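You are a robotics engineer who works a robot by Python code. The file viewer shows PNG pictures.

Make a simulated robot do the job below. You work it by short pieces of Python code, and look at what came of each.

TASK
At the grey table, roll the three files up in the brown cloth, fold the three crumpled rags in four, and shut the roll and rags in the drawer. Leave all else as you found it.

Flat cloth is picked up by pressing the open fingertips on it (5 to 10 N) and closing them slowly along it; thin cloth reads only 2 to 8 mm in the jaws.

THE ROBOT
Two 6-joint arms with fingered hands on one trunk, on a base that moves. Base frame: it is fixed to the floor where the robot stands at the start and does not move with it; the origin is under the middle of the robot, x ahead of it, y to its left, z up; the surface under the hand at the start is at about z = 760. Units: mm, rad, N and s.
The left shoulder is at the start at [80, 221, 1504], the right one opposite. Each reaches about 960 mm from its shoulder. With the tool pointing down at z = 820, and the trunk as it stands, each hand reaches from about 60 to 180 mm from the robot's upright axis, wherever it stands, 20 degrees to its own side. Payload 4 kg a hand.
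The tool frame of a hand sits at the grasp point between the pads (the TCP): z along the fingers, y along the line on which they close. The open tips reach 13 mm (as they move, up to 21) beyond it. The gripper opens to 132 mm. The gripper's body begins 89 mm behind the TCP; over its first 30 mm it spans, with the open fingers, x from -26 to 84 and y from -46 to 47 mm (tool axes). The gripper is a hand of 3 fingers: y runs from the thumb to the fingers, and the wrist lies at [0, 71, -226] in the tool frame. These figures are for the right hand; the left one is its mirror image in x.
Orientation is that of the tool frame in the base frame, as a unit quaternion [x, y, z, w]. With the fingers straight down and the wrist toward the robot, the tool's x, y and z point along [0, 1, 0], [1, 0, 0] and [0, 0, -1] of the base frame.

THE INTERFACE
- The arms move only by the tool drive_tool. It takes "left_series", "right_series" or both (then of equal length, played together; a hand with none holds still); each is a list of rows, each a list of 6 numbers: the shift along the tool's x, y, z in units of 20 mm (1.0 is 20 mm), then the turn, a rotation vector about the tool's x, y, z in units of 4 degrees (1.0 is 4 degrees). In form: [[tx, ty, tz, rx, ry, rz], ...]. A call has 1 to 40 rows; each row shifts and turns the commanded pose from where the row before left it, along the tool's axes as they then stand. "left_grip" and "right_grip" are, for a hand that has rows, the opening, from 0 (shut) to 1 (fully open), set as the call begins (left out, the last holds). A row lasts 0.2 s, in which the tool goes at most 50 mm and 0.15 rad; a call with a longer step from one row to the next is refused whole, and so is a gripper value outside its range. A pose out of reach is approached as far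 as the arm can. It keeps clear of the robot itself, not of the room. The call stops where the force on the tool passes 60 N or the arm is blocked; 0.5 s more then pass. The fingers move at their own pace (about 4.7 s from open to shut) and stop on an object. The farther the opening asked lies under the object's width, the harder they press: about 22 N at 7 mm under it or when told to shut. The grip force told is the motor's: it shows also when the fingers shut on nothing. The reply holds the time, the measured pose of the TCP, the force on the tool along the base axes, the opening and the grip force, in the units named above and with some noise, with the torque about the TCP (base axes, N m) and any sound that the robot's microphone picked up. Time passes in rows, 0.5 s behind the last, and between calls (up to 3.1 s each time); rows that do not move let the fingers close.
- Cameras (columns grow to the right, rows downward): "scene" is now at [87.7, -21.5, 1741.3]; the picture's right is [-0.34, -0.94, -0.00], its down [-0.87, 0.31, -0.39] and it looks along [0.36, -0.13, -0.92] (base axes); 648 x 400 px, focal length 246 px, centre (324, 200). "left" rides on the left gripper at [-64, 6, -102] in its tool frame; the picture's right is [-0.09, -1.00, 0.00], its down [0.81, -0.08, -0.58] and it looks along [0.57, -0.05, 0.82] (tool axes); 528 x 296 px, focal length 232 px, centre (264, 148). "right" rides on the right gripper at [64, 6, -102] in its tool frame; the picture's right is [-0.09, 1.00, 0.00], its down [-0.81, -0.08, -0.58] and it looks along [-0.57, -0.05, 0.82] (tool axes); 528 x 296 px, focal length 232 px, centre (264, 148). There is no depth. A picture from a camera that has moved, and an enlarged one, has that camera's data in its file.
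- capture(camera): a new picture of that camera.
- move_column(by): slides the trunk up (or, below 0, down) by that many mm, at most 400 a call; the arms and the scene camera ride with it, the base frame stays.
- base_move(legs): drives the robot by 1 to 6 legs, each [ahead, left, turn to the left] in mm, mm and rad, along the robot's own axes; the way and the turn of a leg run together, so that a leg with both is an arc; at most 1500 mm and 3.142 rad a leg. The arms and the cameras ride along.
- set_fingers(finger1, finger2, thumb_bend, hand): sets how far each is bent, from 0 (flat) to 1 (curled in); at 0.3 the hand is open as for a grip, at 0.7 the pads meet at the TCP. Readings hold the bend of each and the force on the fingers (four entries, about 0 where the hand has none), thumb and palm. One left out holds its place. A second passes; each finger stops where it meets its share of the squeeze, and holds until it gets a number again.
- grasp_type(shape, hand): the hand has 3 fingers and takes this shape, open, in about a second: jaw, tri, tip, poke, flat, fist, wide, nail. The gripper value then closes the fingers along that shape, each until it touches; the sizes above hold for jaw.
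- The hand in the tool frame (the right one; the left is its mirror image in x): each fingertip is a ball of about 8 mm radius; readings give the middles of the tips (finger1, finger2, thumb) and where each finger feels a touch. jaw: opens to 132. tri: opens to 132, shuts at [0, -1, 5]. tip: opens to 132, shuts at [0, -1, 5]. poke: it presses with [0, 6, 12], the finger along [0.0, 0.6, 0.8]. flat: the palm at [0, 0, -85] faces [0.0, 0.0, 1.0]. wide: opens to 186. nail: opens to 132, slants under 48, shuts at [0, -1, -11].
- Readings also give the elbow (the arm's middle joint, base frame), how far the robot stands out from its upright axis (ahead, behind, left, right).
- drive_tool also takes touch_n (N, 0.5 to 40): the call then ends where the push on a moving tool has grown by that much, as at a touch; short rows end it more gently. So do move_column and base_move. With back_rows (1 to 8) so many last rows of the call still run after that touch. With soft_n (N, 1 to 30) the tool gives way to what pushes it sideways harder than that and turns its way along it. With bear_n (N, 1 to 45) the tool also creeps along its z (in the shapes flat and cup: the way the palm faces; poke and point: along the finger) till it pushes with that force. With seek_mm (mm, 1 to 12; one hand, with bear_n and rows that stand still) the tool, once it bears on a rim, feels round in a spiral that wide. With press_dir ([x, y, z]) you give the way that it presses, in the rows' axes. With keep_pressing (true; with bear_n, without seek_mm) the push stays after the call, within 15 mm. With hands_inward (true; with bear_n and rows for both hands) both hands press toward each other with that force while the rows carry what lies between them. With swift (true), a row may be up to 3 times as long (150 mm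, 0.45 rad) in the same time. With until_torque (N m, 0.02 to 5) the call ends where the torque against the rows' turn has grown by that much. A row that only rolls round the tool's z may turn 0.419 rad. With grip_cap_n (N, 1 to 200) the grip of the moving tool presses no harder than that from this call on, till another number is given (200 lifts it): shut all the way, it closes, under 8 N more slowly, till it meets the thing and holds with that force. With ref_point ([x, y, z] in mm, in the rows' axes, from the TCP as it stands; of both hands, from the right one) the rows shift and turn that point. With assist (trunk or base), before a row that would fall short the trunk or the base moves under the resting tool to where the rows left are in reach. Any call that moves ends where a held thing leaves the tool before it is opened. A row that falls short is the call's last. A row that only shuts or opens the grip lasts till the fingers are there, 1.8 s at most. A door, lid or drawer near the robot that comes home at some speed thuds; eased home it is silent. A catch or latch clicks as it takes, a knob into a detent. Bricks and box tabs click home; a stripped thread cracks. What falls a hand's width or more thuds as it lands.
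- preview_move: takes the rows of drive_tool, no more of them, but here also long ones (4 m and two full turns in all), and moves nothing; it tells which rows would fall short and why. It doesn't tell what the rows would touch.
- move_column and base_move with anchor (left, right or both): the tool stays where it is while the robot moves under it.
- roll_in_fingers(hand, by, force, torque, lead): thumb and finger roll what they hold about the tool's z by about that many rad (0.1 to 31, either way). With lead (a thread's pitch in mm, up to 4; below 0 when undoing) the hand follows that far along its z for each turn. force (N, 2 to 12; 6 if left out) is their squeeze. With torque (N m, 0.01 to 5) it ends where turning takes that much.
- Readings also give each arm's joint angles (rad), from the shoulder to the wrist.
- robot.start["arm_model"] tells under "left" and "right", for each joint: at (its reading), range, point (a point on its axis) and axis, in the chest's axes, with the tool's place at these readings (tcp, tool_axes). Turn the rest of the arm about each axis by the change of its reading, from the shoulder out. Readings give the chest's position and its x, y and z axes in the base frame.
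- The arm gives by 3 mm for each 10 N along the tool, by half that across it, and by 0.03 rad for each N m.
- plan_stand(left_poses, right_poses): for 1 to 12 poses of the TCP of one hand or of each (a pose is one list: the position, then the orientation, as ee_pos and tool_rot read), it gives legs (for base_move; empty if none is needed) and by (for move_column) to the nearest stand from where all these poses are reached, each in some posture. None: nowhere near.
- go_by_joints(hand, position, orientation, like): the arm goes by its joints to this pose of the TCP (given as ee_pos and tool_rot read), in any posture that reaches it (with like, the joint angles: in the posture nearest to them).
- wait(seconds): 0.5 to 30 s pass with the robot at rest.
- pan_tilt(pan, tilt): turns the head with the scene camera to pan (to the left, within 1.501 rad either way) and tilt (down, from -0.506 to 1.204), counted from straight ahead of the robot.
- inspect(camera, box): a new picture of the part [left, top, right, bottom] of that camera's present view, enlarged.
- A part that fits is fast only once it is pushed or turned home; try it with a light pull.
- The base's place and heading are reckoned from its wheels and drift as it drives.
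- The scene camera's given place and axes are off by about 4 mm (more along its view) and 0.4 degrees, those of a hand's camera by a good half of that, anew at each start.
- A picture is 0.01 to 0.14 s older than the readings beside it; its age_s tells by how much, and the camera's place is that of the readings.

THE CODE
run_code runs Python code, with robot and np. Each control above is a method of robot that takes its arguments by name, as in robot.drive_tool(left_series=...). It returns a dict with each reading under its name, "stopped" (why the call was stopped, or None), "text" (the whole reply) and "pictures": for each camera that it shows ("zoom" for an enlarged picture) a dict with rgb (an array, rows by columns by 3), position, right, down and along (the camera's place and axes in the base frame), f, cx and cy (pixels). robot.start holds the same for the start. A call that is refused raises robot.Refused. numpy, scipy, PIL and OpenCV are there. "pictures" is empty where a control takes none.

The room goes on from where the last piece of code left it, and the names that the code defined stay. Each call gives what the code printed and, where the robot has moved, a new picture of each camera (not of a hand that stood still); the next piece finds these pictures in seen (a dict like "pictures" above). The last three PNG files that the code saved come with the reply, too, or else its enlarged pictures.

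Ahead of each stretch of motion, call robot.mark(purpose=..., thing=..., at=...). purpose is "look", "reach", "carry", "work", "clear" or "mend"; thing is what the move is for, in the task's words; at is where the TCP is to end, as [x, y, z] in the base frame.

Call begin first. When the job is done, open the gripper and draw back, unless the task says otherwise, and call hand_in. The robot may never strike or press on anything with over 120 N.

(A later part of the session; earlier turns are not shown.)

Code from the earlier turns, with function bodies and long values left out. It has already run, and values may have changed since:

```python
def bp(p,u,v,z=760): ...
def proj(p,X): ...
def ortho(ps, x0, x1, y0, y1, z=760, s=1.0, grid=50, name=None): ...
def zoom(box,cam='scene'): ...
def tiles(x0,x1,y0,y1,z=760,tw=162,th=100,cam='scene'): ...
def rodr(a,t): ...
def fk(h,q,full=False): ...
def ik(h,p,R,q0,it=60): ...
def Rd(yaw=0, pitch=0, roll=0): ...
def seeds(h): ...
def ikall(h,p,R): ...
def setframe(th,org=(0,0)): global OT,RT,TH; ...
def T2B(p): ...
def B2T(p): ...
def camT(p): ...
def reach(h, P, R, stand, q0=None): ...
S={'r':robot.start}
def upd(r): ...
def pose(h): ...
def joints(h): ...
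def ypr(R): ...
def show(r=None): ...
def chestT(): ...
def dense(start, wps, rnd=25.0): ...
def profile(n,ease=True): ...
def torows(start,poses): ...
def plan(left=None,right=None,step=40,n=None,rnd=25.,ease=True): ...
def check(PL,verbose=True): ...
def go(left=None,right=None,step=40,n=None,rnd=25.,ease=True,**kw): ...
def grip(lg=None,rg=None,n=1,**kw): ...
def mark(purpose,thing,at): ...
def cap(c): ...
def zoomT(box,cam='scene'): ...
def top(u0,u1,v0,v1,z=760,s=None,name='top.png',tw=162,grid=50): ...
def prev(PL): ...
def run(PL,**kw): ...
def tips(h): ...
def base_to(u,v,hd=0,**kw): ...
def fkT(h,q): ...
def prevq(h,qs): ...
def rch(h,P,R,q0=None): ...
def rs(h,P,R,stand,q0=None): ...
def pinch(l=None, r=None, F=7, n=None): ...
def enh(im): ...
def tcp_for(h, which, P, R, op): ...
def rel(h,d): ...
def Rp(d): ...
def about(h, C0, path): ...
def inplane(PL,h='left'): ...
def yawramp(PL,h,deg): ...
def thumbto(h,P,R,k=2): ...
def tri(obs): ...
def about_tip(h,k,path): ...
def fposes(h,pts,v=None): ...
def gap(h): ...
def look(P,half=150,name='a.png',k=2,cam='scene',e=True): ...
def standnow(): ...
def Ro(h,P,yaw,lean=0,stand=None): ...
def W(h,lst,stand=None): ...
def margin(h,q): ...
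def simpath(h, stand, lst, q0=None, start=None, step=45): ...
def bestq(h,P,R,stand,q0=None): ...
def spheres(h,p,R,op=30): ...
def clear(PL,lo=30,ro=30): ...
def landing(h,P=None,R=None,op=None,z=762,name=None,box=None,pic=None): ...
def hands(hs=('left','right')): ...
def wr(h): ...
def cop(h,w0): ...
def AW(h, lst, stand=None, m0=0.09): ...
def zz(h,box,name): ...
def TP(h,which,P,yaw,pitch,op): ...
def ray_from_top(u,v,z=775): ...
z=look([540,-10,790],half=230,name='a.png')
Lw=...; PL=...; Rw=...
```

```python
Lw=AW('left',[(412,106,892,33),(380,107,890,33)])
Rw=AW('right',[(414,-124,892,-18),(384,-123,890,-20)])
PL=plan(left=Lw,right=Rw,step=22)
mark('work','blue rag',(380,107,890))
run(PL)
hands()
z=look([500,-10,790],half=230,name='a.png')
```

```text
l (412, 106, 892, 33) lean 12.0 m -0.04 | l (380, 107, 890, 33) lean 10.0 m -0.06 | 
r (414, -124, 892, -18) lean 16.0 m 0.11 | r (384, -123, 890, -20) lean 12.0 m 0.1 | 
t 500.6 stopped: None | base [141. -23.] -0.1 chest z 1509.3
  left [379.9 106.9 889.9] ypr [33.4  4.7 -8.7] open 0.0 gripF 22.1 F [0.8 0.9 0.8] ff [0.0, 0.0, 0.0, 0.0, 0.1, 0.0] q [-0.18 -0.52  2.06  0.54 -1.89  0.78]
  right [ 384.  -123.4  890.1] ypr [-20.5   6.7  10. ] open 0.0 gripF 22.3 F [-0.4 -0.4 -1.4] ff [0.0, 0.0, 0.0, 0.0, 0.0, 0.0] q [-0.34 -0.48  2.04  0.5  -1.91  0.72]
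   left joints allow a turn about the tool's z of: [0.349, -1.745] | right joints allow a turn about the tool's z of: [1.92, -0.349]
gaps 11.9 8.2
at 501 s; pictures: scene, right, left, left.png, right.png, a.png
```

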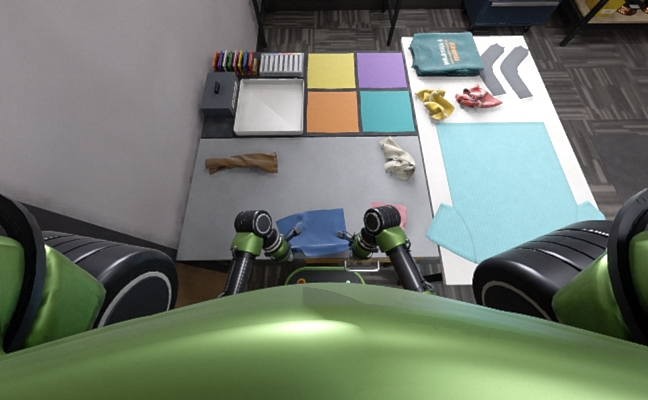

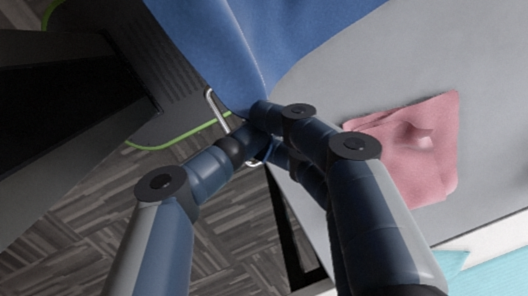

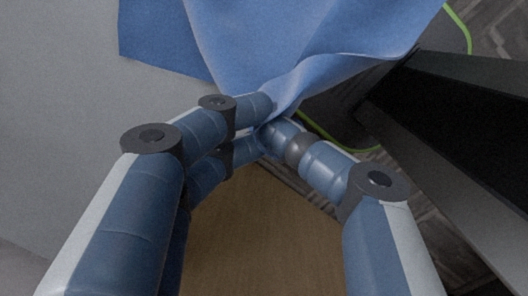

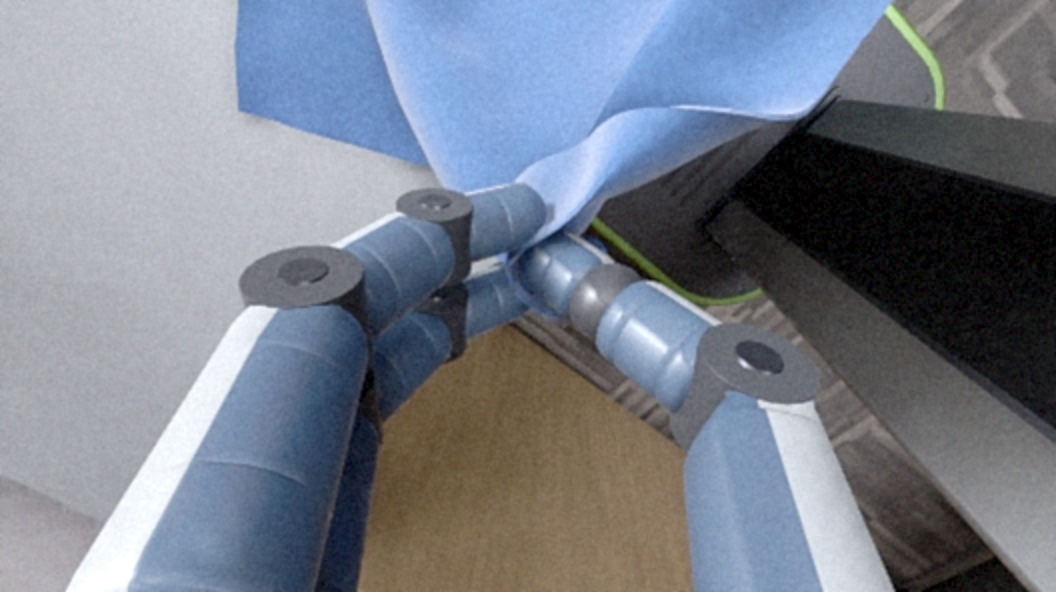

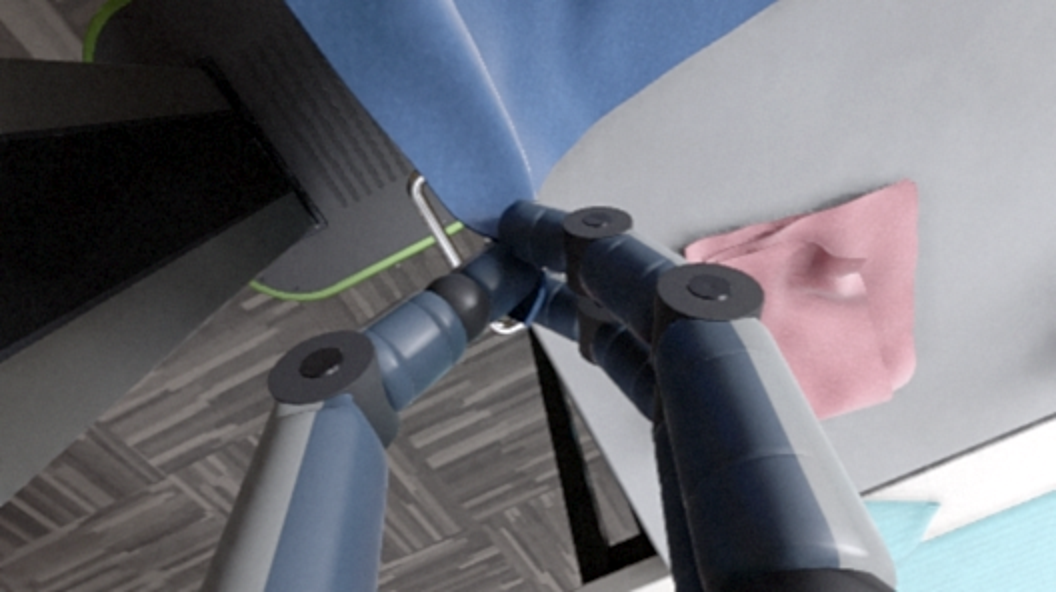

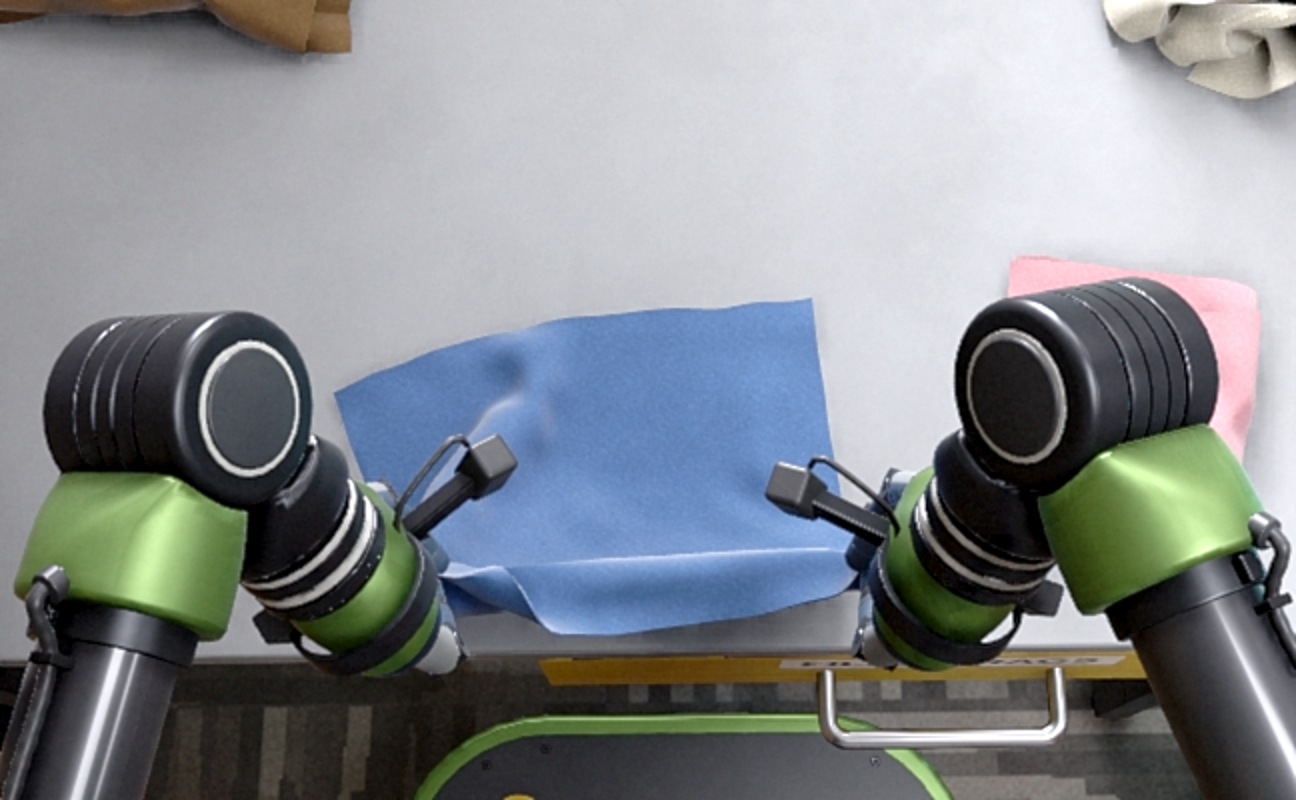

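```python
top(340,640,-200,240,z=762,name='top.png',tw=81)
for nm,px in dict(BL=(334,394),BR=(811,298),kink=(540,323),ledge=(361,480),redge=(833,455)).items(): print(nm,np.round(bp(z,px[0]/2,px[1]/2,762)))
print(np.round(bp(S['left_pic'],239/2,110/2,762)),np.round(bp(S['left_pic'],425/2,164/2,762)))
print(tri([(z,334/2,394/2),(S['left_pic'],239/2,110/2)]))
zz('right',[200,70,330,190],'r2.png');zz('left',[215,50,375,175],'l2.png')
```

```text
BL [514. 178. 762.]
BR [ 574. -105.  762.]
kink [558.  58. 762.]
ledge [462. 159. 762.]
redge [ 477. -115.  762.]
[518. 181. 762.] [430. 143. 762.]
(array([511.2, 175.3, 774.1]), [0.8, 0.8])
at 501 s; pictures: top.png, r2.png, l2.png
```

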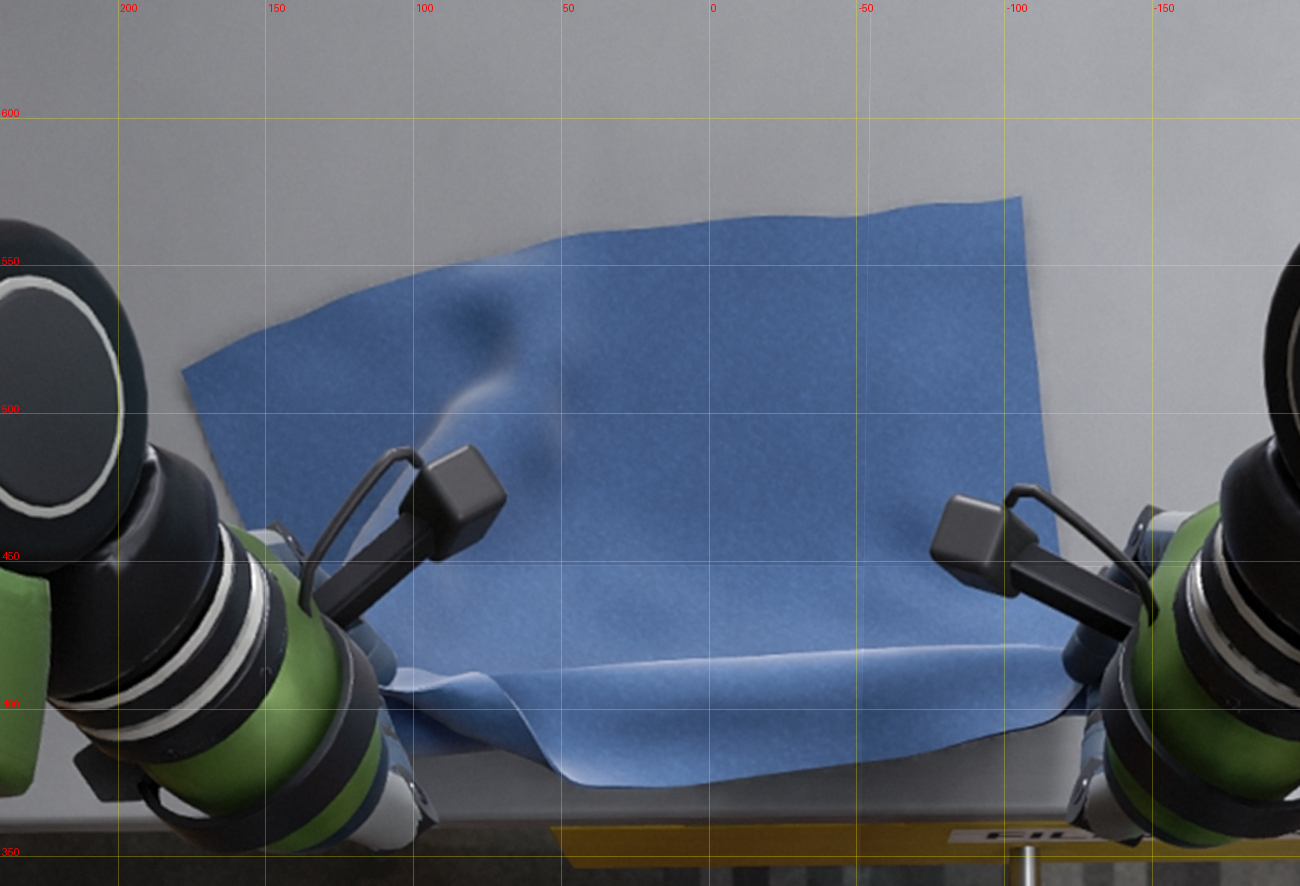

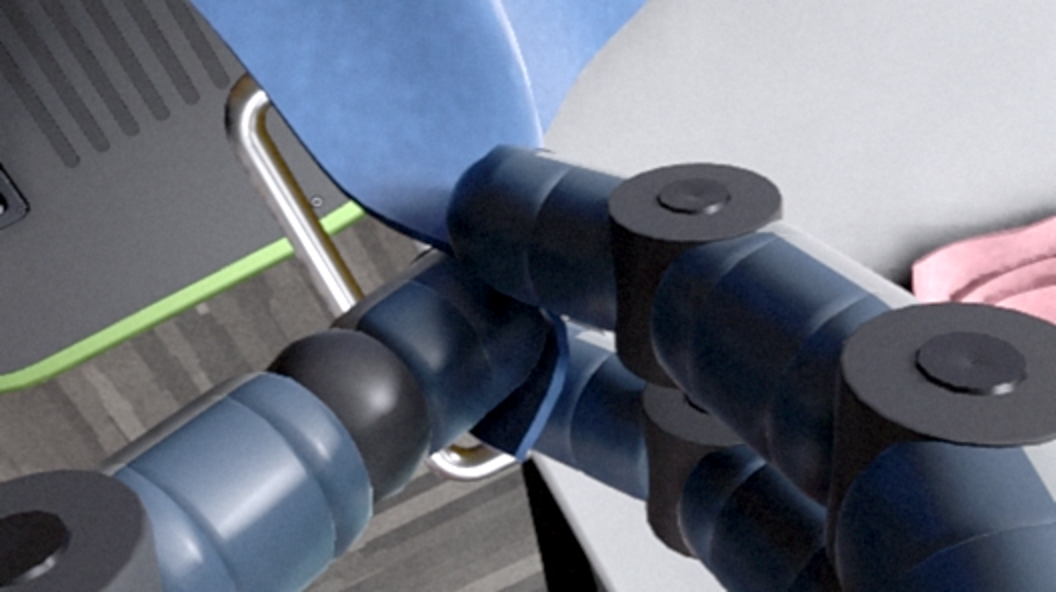

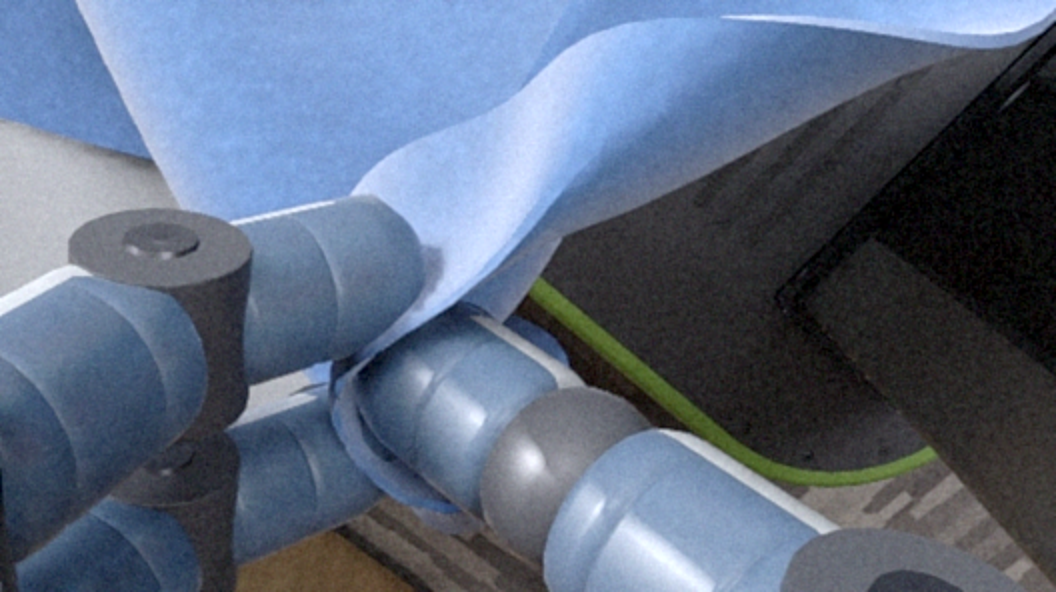

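```python
Lw=AW('left',[(415,114,868,36),(460,126,838,40),(495,135,814,44),(506,138,806,45)])
Rw=AW('right',[(435,-112,872,-12),(495,-98,842,-4),(540,-88,812,2),(554,-85,802,4)])
PL=plan(left=Lw,right=Rw,step=26)
print(len(PL['left']),prev(PL),clear(PL,0,0),[round(np.linalg.norm(a[0]-b[0])) for a,b in zip(PL['left'],PL['right'])])
mark('work','blue rag',(506,138,806))
run(PL)
hands()
z=look([490,20,780],half=210,name='a.png')
```

```text
l (415, 114, 868, 36) lean 8.0 m -0.02 | l (460, 126, 838, 40) lean 4.0 m 0.1 | l (495, 135, 814, 44) lean 0.0 m 0.12 | l (506, 138, 806, 45) lean 0.0 m 0.14 | 
r (435, -112, 872, -12) lean 16.0 m 0.12 | r (495, -98, 842, -4) lean 14.0 m 0.1 | r (540, -88, 812, 2) lean 10.0 m 0.1 | r (554, -85, 802, 4) lean 8.0 m 0.11 | 
10 [] [93 91 89 87 84 81 79 77 75 74] [230, 229, 228, 227, 227, 227, 227, 227, 228, 228]
t 503.2 stopped: None | base [141. -23.] -0.1 chest z 1509.3
  left [507.  137.6 805.7] ypr [45.1 -0.   0.3] open 0.0 gripF 22.0 F [0.4 0.9 1.8] ff [0.1, 0.1, 0.0, 0.1, 0.0, 0.0] q [-0.03 -0.09  1.47  0.51 -1.87  0.85]
  right [554.3 -84.5 801.9] ypr [3.5 7.5 3. ] open 0.0 gripF 22.4 F [-0.5 -0.2 -1.1] ff [0.0, 0.0, 0.1, 0.0, 0.0, 0.0] q [-0.38  0.1   1.27  0.22 -1.9   0.31]
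   left joints allow a turn about the tool's z of: [0.349, -2.094] | right joints allow a turn about the tool's z of: [2.618, -3.316]
gaps 11.3 7.3
at 503 s; pictures: scene, right, left, left.png, right.png, a.png
```

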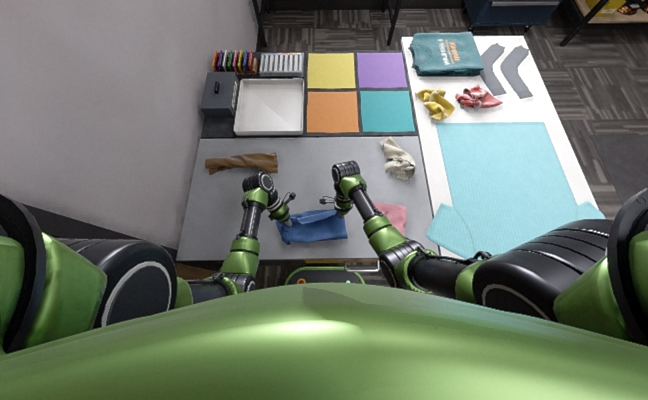

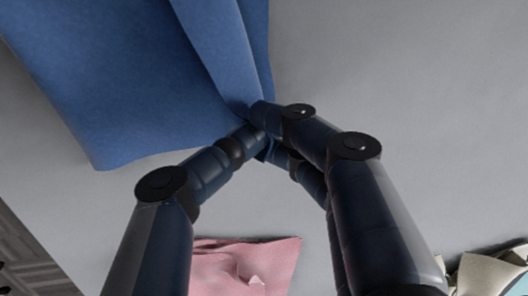

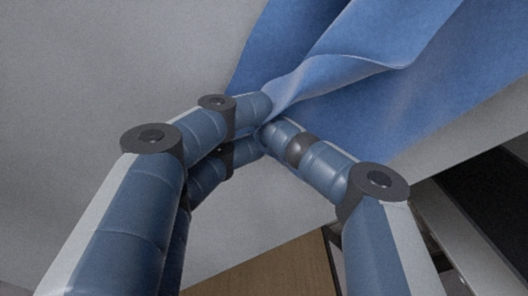

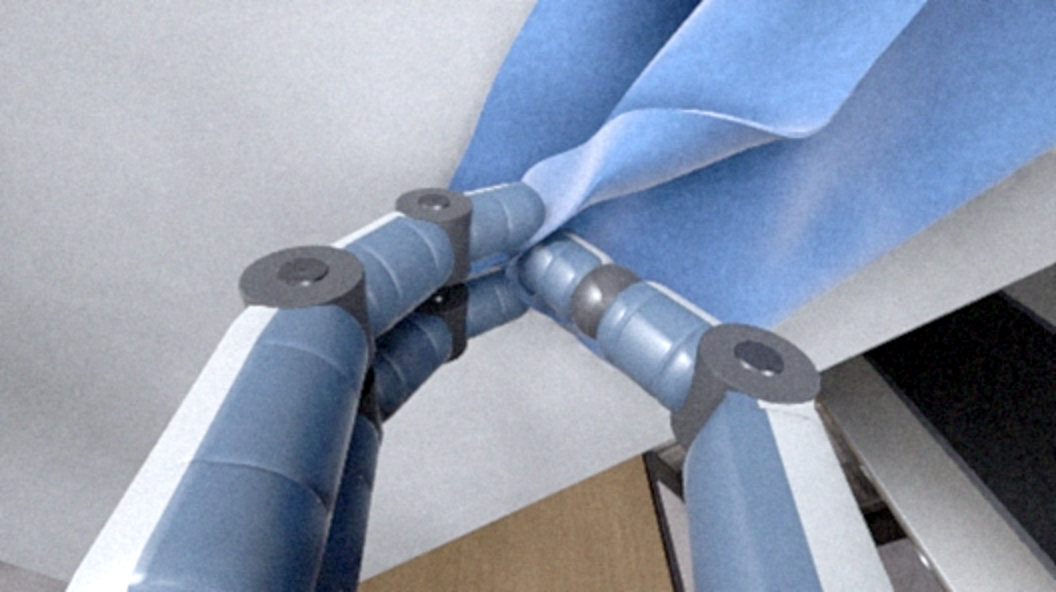

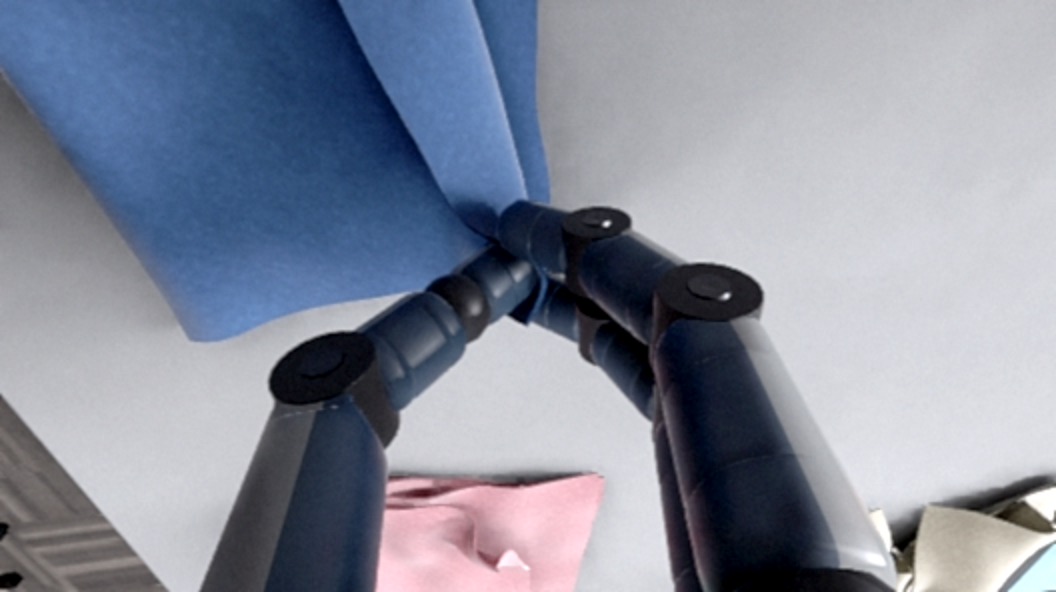

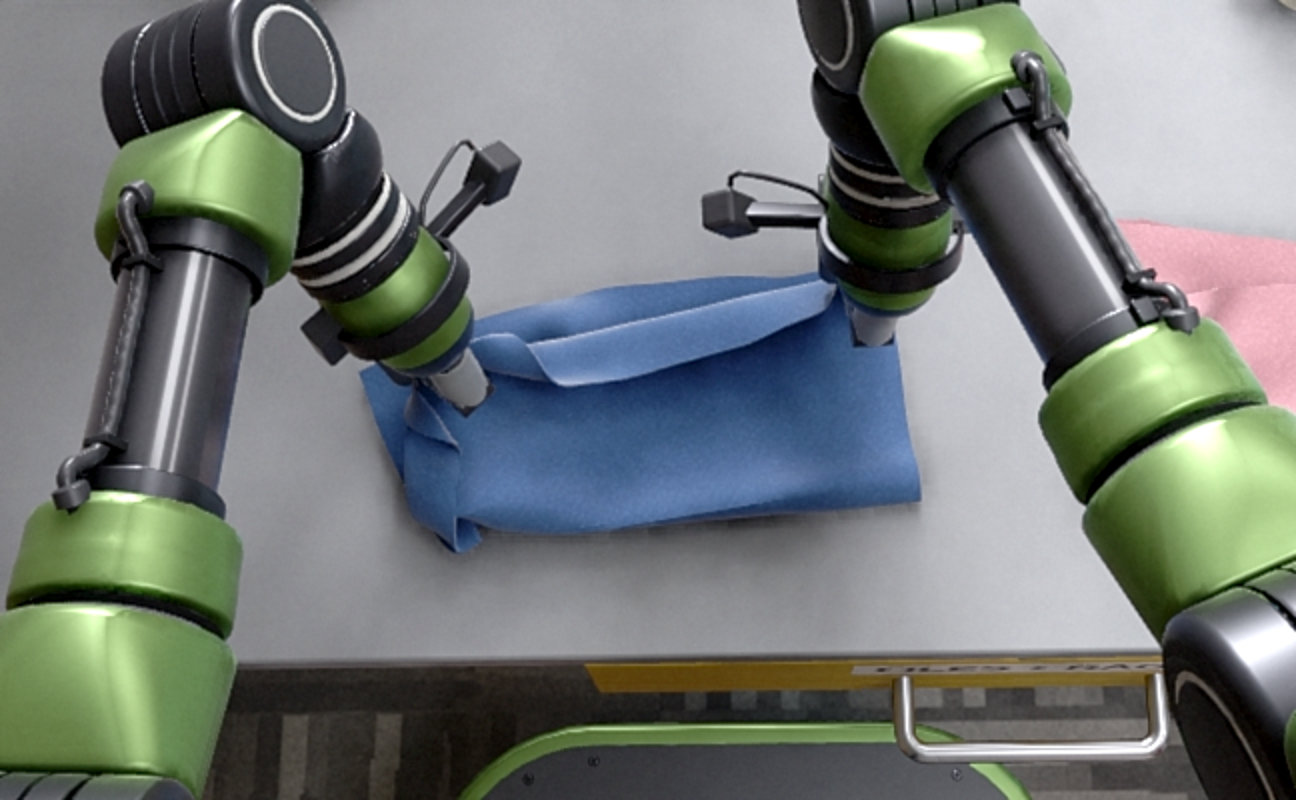

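```python
z1=look([465,130,785],half=75,name='a.png')
top(340,640,-200,240,z=768,name='top.png',tw=81)
```

```text
at 503 s; pictures: a.png, top.png
```

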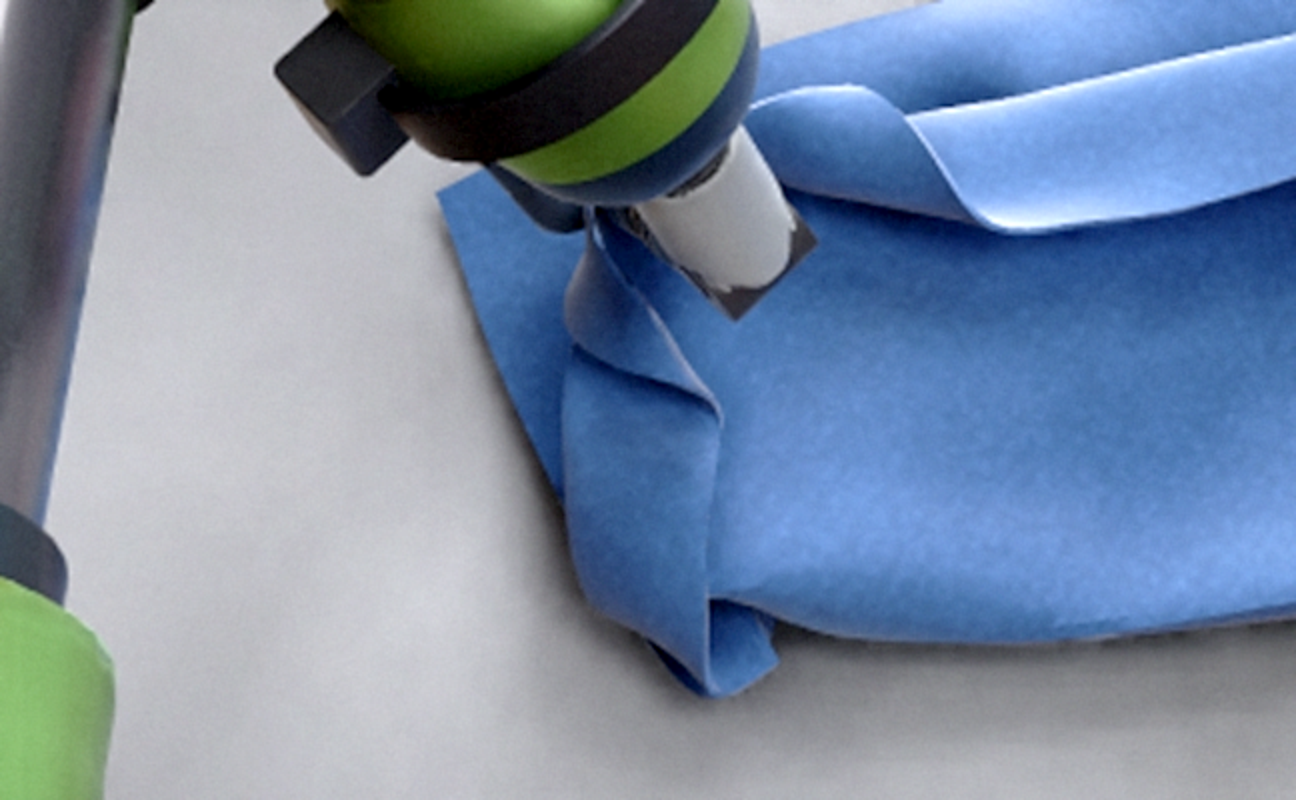

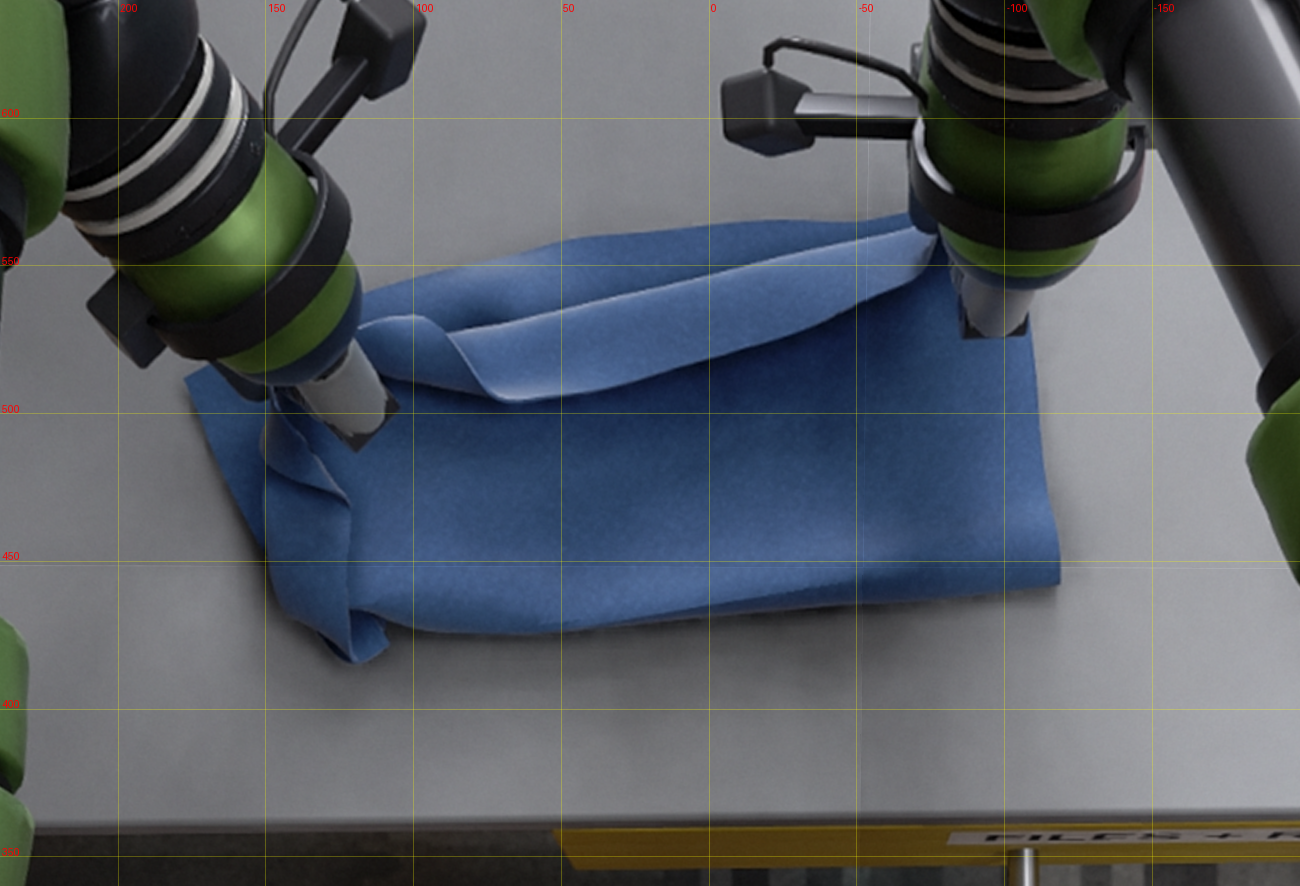

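```python
dl=np.array([np.cos(np.radians(45)),np.sin(np.radians(45)),0]);dr=np.array([np.cos(np.radians(2)),np.sin(np.radians(2)),0])
pl=np.array([500,137,781.]);pr=np.array([551,-86,781.])
RL=Rd(45);RR=AW('right',[(*pr,2)])[0][1]
mark('work','blue rag',pl)
go(left=[(pl,RL)],right=[(pr,RR)],n=3)
mark('clear','blue rag',pl+dl*48+[0,0,30])
# thumbs stand while the fingers open (28 mm/s opening)
PL={'left':[(pl+dl*2.8*i,RL) for i in range(1,7)],'right':[(pr+dr*2.8*i,RR) for i in range(1,7)]}
pl2=PL['left'][-1][0];pr2=PL['right'][-1][0]
for s,dz in ((8,0),(17,1),(26,5),(32,15),(35,30)):
    PL['left'].append((pl2+dl*s+[0,0,dz],RL));PL['right'].append((pr2+dr*s*0.8+[0,0,dz],Ro('right',pr2,2,6+dz*0.2)))
print(prev(PL))
run(PL,lg=34,rg=34)
hands()
z=look([490,20,780],half=210,name='a.png')
```

```text
r (551, -86, 781, 2) lean 0.0 m 0.1 | 
t 504.4 stopped: None | base [141. -23.] -0.1 chest z 1509.3
  left [500.1 137.5 780.4] ypr [44.7 -0.2 -0.2] open 0.0 gripF 21.5 F [0.3 1.3 2.1] ff [0.0, 0.1, 0.1, 0.0, 0.0, 0.0] q [-0.03 -0.08  1.39  0.5  -1.8   0.8 ]
  right [551.3 -85.7 781.6] ypr [ 2.3  0.  -0.2] open 0.0 gripF 22.3 F [-0.3 -0.1  0.2] ff [0.1, 0.0, 0.0, 0.0, 0.1, 0.1] q [-0.38  0.22  1.03  0.23 -1.91  0.35]
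   left joints allow a turn about the tool's z of: [4.014, -2.094] | right joints allow a turn about the tool's z of: [2.618, -3.491]
[]
t 508.0 stopped: None | base [141. -23.] -0.1 chest z 1509.2
  left [535.8 172.7 811.8] ypr [45.2  0.2  0.2] open 34.9 gripF 0.0 F [0.6 1.3 1.3] ff [0.1, 0.0, 0.1, 0.1, 0.1, 0.0] q [ 0.07 -0.01  1.42  0.47 -1.92  0.77]
  right [595.7 -84.7 810.4] ypr [ 1.7 11.   5. ] open 33.8 gripF 0.1 F [ 0.1 -0.5 -0.8] ff [0.0, 0.0, 0.0, 0.1, 0.1, 0.1] q [-0.34  0.15  1.24  0.22 -1.85  0.28]
   left joints allow a turn about the tool's z of: [0.175, -2.094] | right joints allow a turn about the tool's z of: [2.618, -3.316]
gaps 51.0 51.5
at 508 s; pictures: scene, right, left, left.png, right.png, a.png
```

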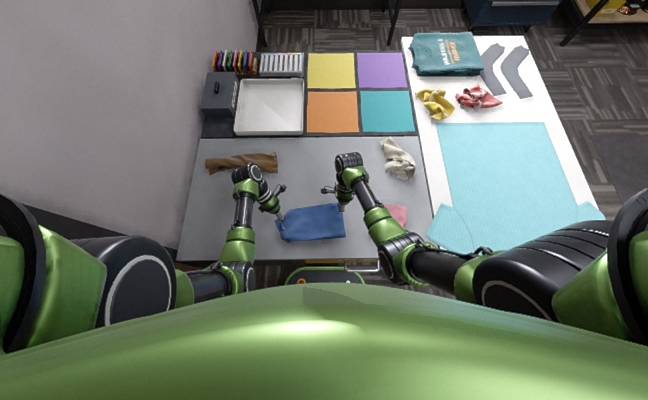

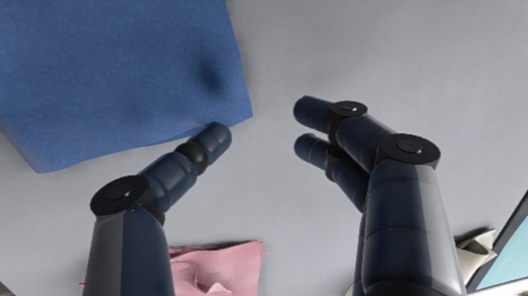

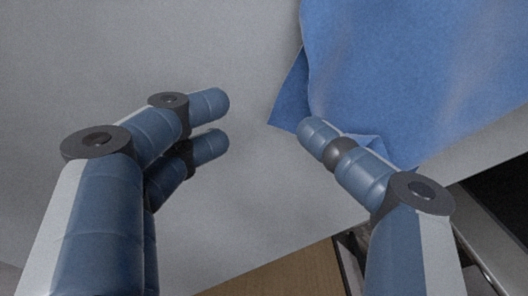

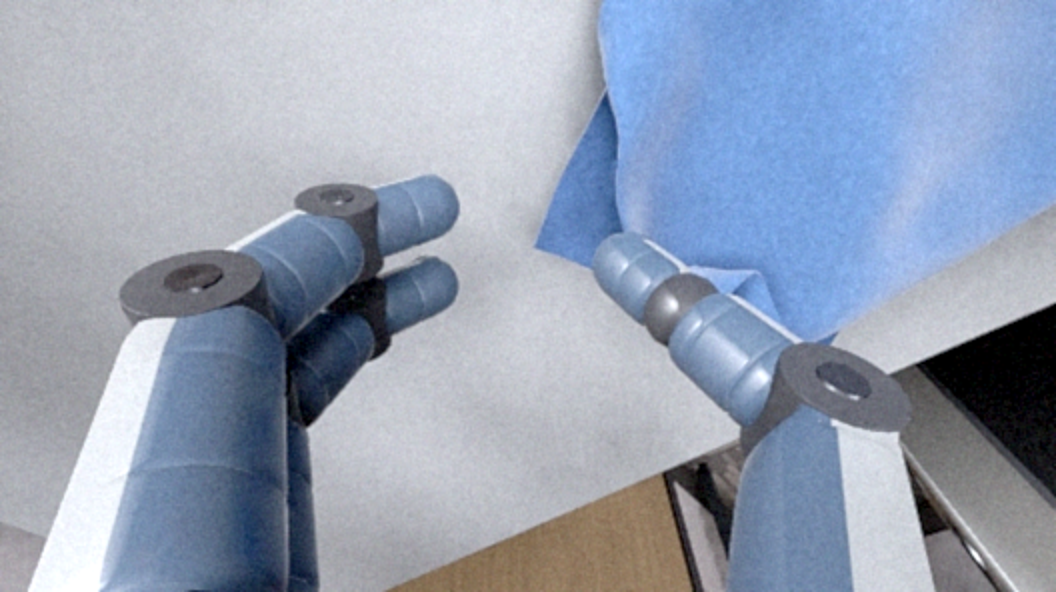

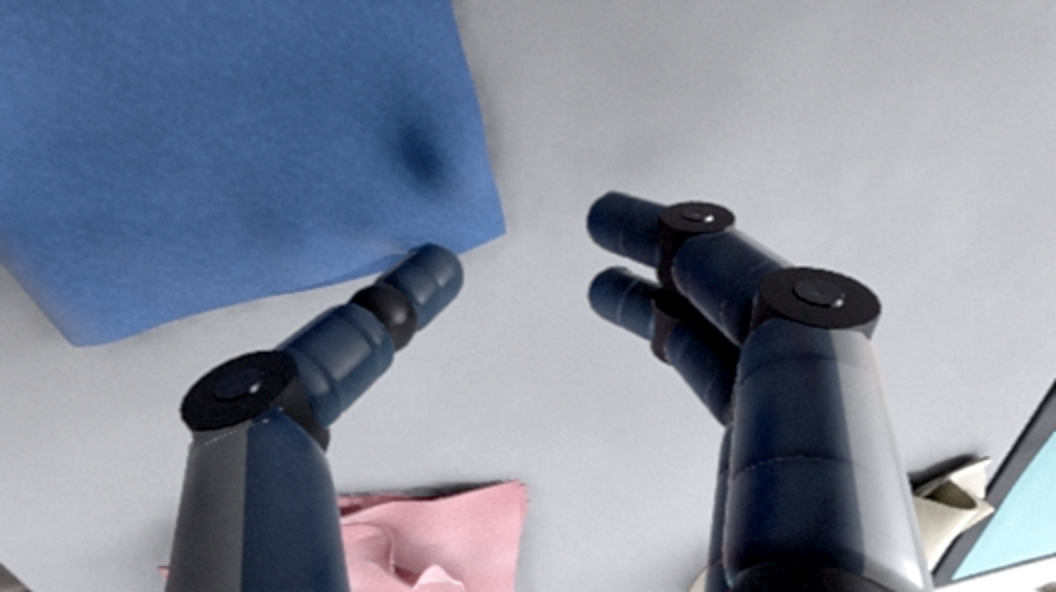

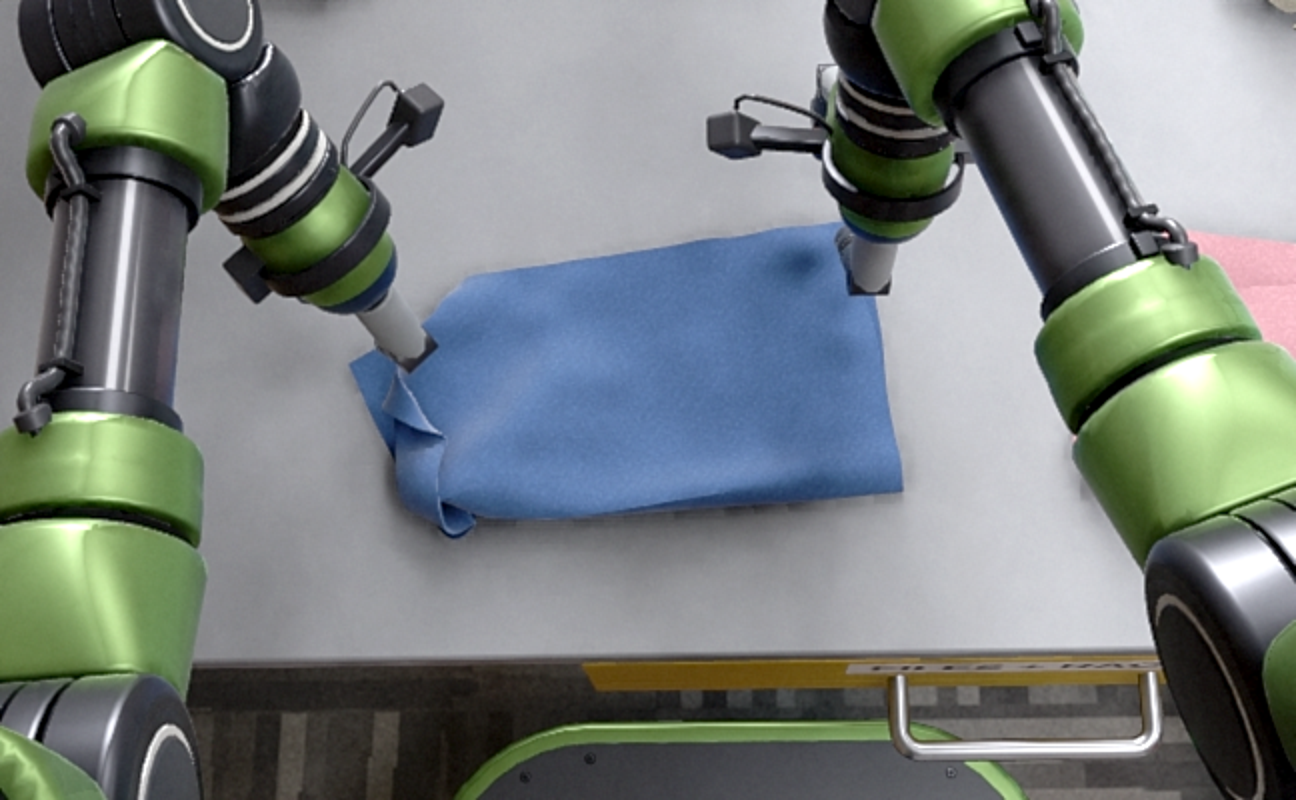

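```python
z1=look([485,130,775],half=80,name='a.png')
top(380,640,-160,220,z=766,name='top.png',tw=81)
zz('left',[240,20,440,190],'l2.png')
```

```text
at 508 s; pictures: a.png, top.png, l2.png
```

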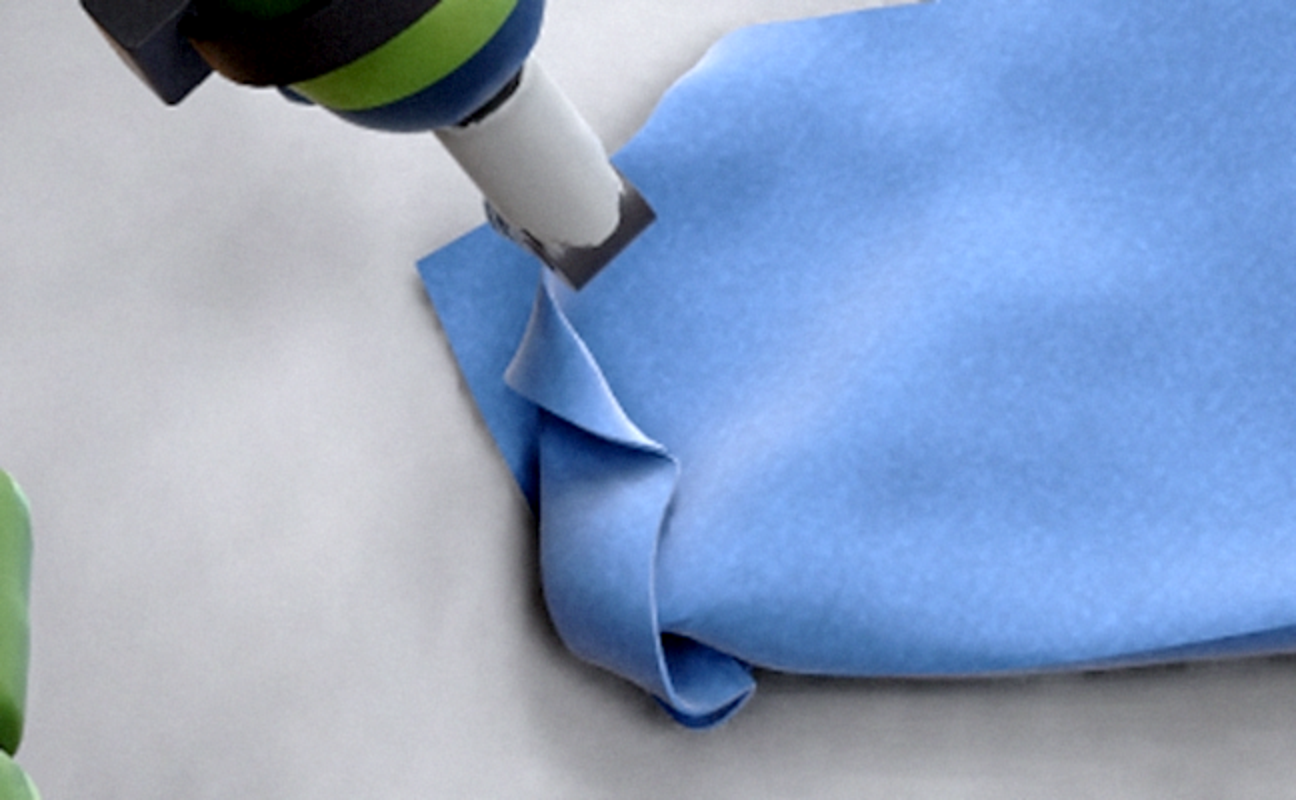

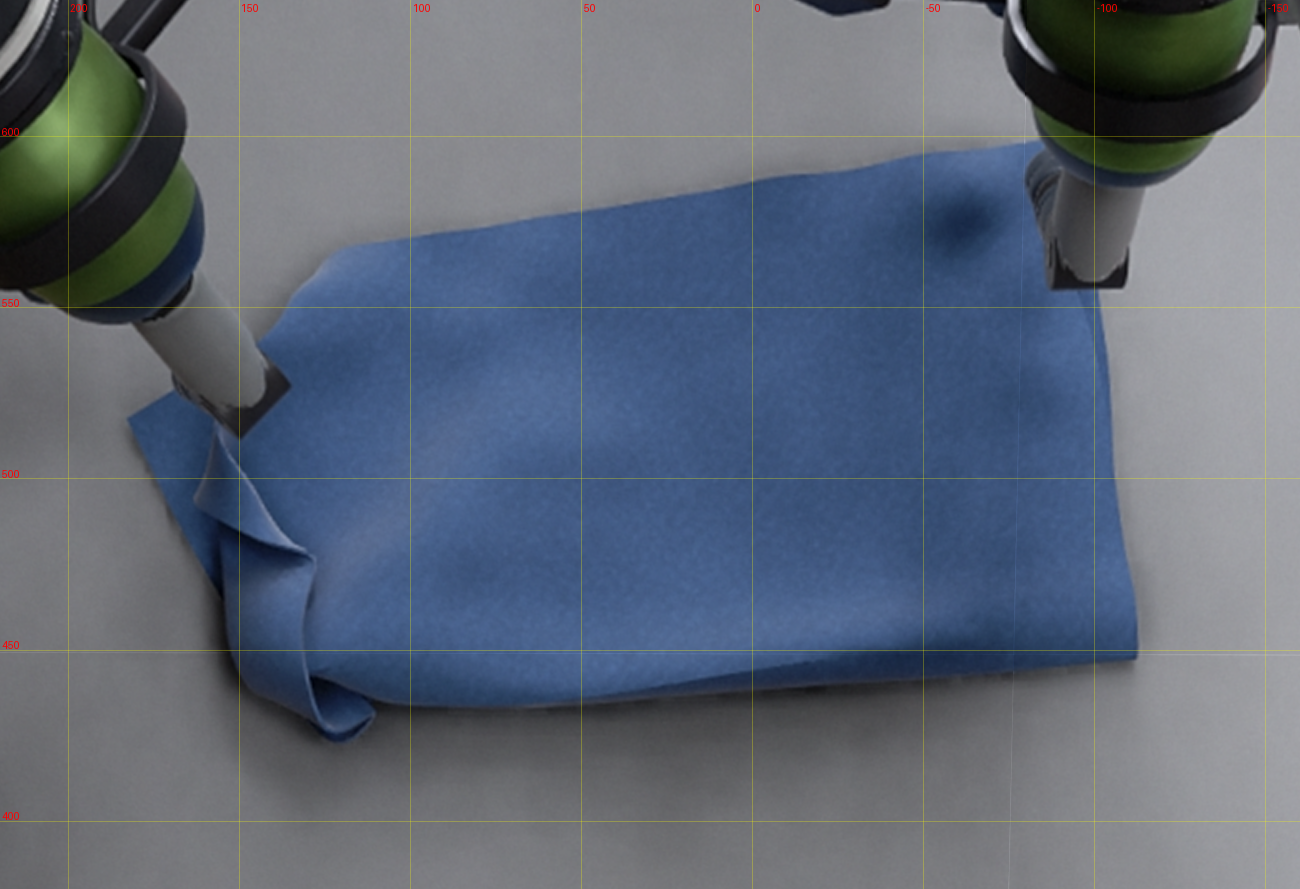

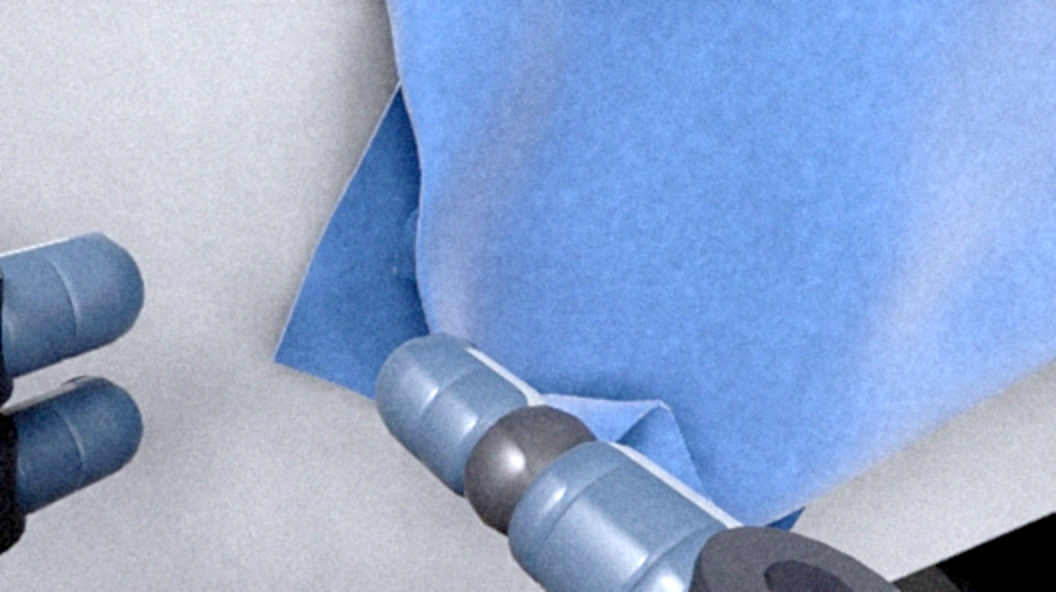

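```python
Lp=S['left_pic']
print('E2',tri([(z1,675/2,457/2),(Lp,756/2,272/2)]))
print('BL',tri([(z1,417/2,264/2),(Lp,536/2,246/2)]))
for nm,px in dict(E1=(505,380),T1=(547,280),E2=(675,457),hem=(655,590),loop=(700,725),loop2=(752,685),K=(735,35),K2=(690,75),cr=(545,590)).items():
    print(nm,[tuple(np.round(bp(z1,px[0]/2,px[1]/2,h))[:2]) for h in (765,785)])
Rp=S['right_pic'];print('Q',np.round(bp(Rp,505/2,232/2,764)),'foldR',np.round(bp(Rp,80/2,345/2,770)))
zz('left',[270,0,370,130],'l2.png')
z2=look([490,150,775],half=42,name='a.png')
```

```text
E2 (array([472.8, 125.7, 783.6]), [0.1, 0.1])
BL (array([518. , 183.1, 763.4]), [0.0, 0.0])
E1 [(np.float64(493.0), np.float64(163.0)), (np.float64(488.0), np.float64(160.0))]
T1 [(np.float64(514.0), np.float64(156.0)), (np.float64(508.0), np.float64(153.0))]
E2 [(np.float64(478.0), np.float64(129.0)), (np.float64(472.0), np.float64(125.0))]
hem [(np.float64(451.0), np.float64(131.0)), (np.float64(446.0), np.float64(128.0))]
loop [(np.float64(424.0), np.float64(121.0)), (np.float64(420.0), np.float64(118.0))]
loop2 [(np.float64(432.0), np.float64(111.0)), (np.float64(428.0), np.float64(108.0))]
K [(np.float64(566.0), np.float64(121.0)), (np.float64(559.0), np.float64(118.0))]
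K2 [(np.float64(558.0), np.float64(130.0)), (np.float64(551.0), np.float64(127.0))]
cr [(np.float64(451.0), np.float64(153.0)), (np.float64(446.0), np.float64(149.0))]
Q [595. -92. 764.] foldR [ 454. -109.  770.]
at 508 s; pictures: l2.png, a.png
```

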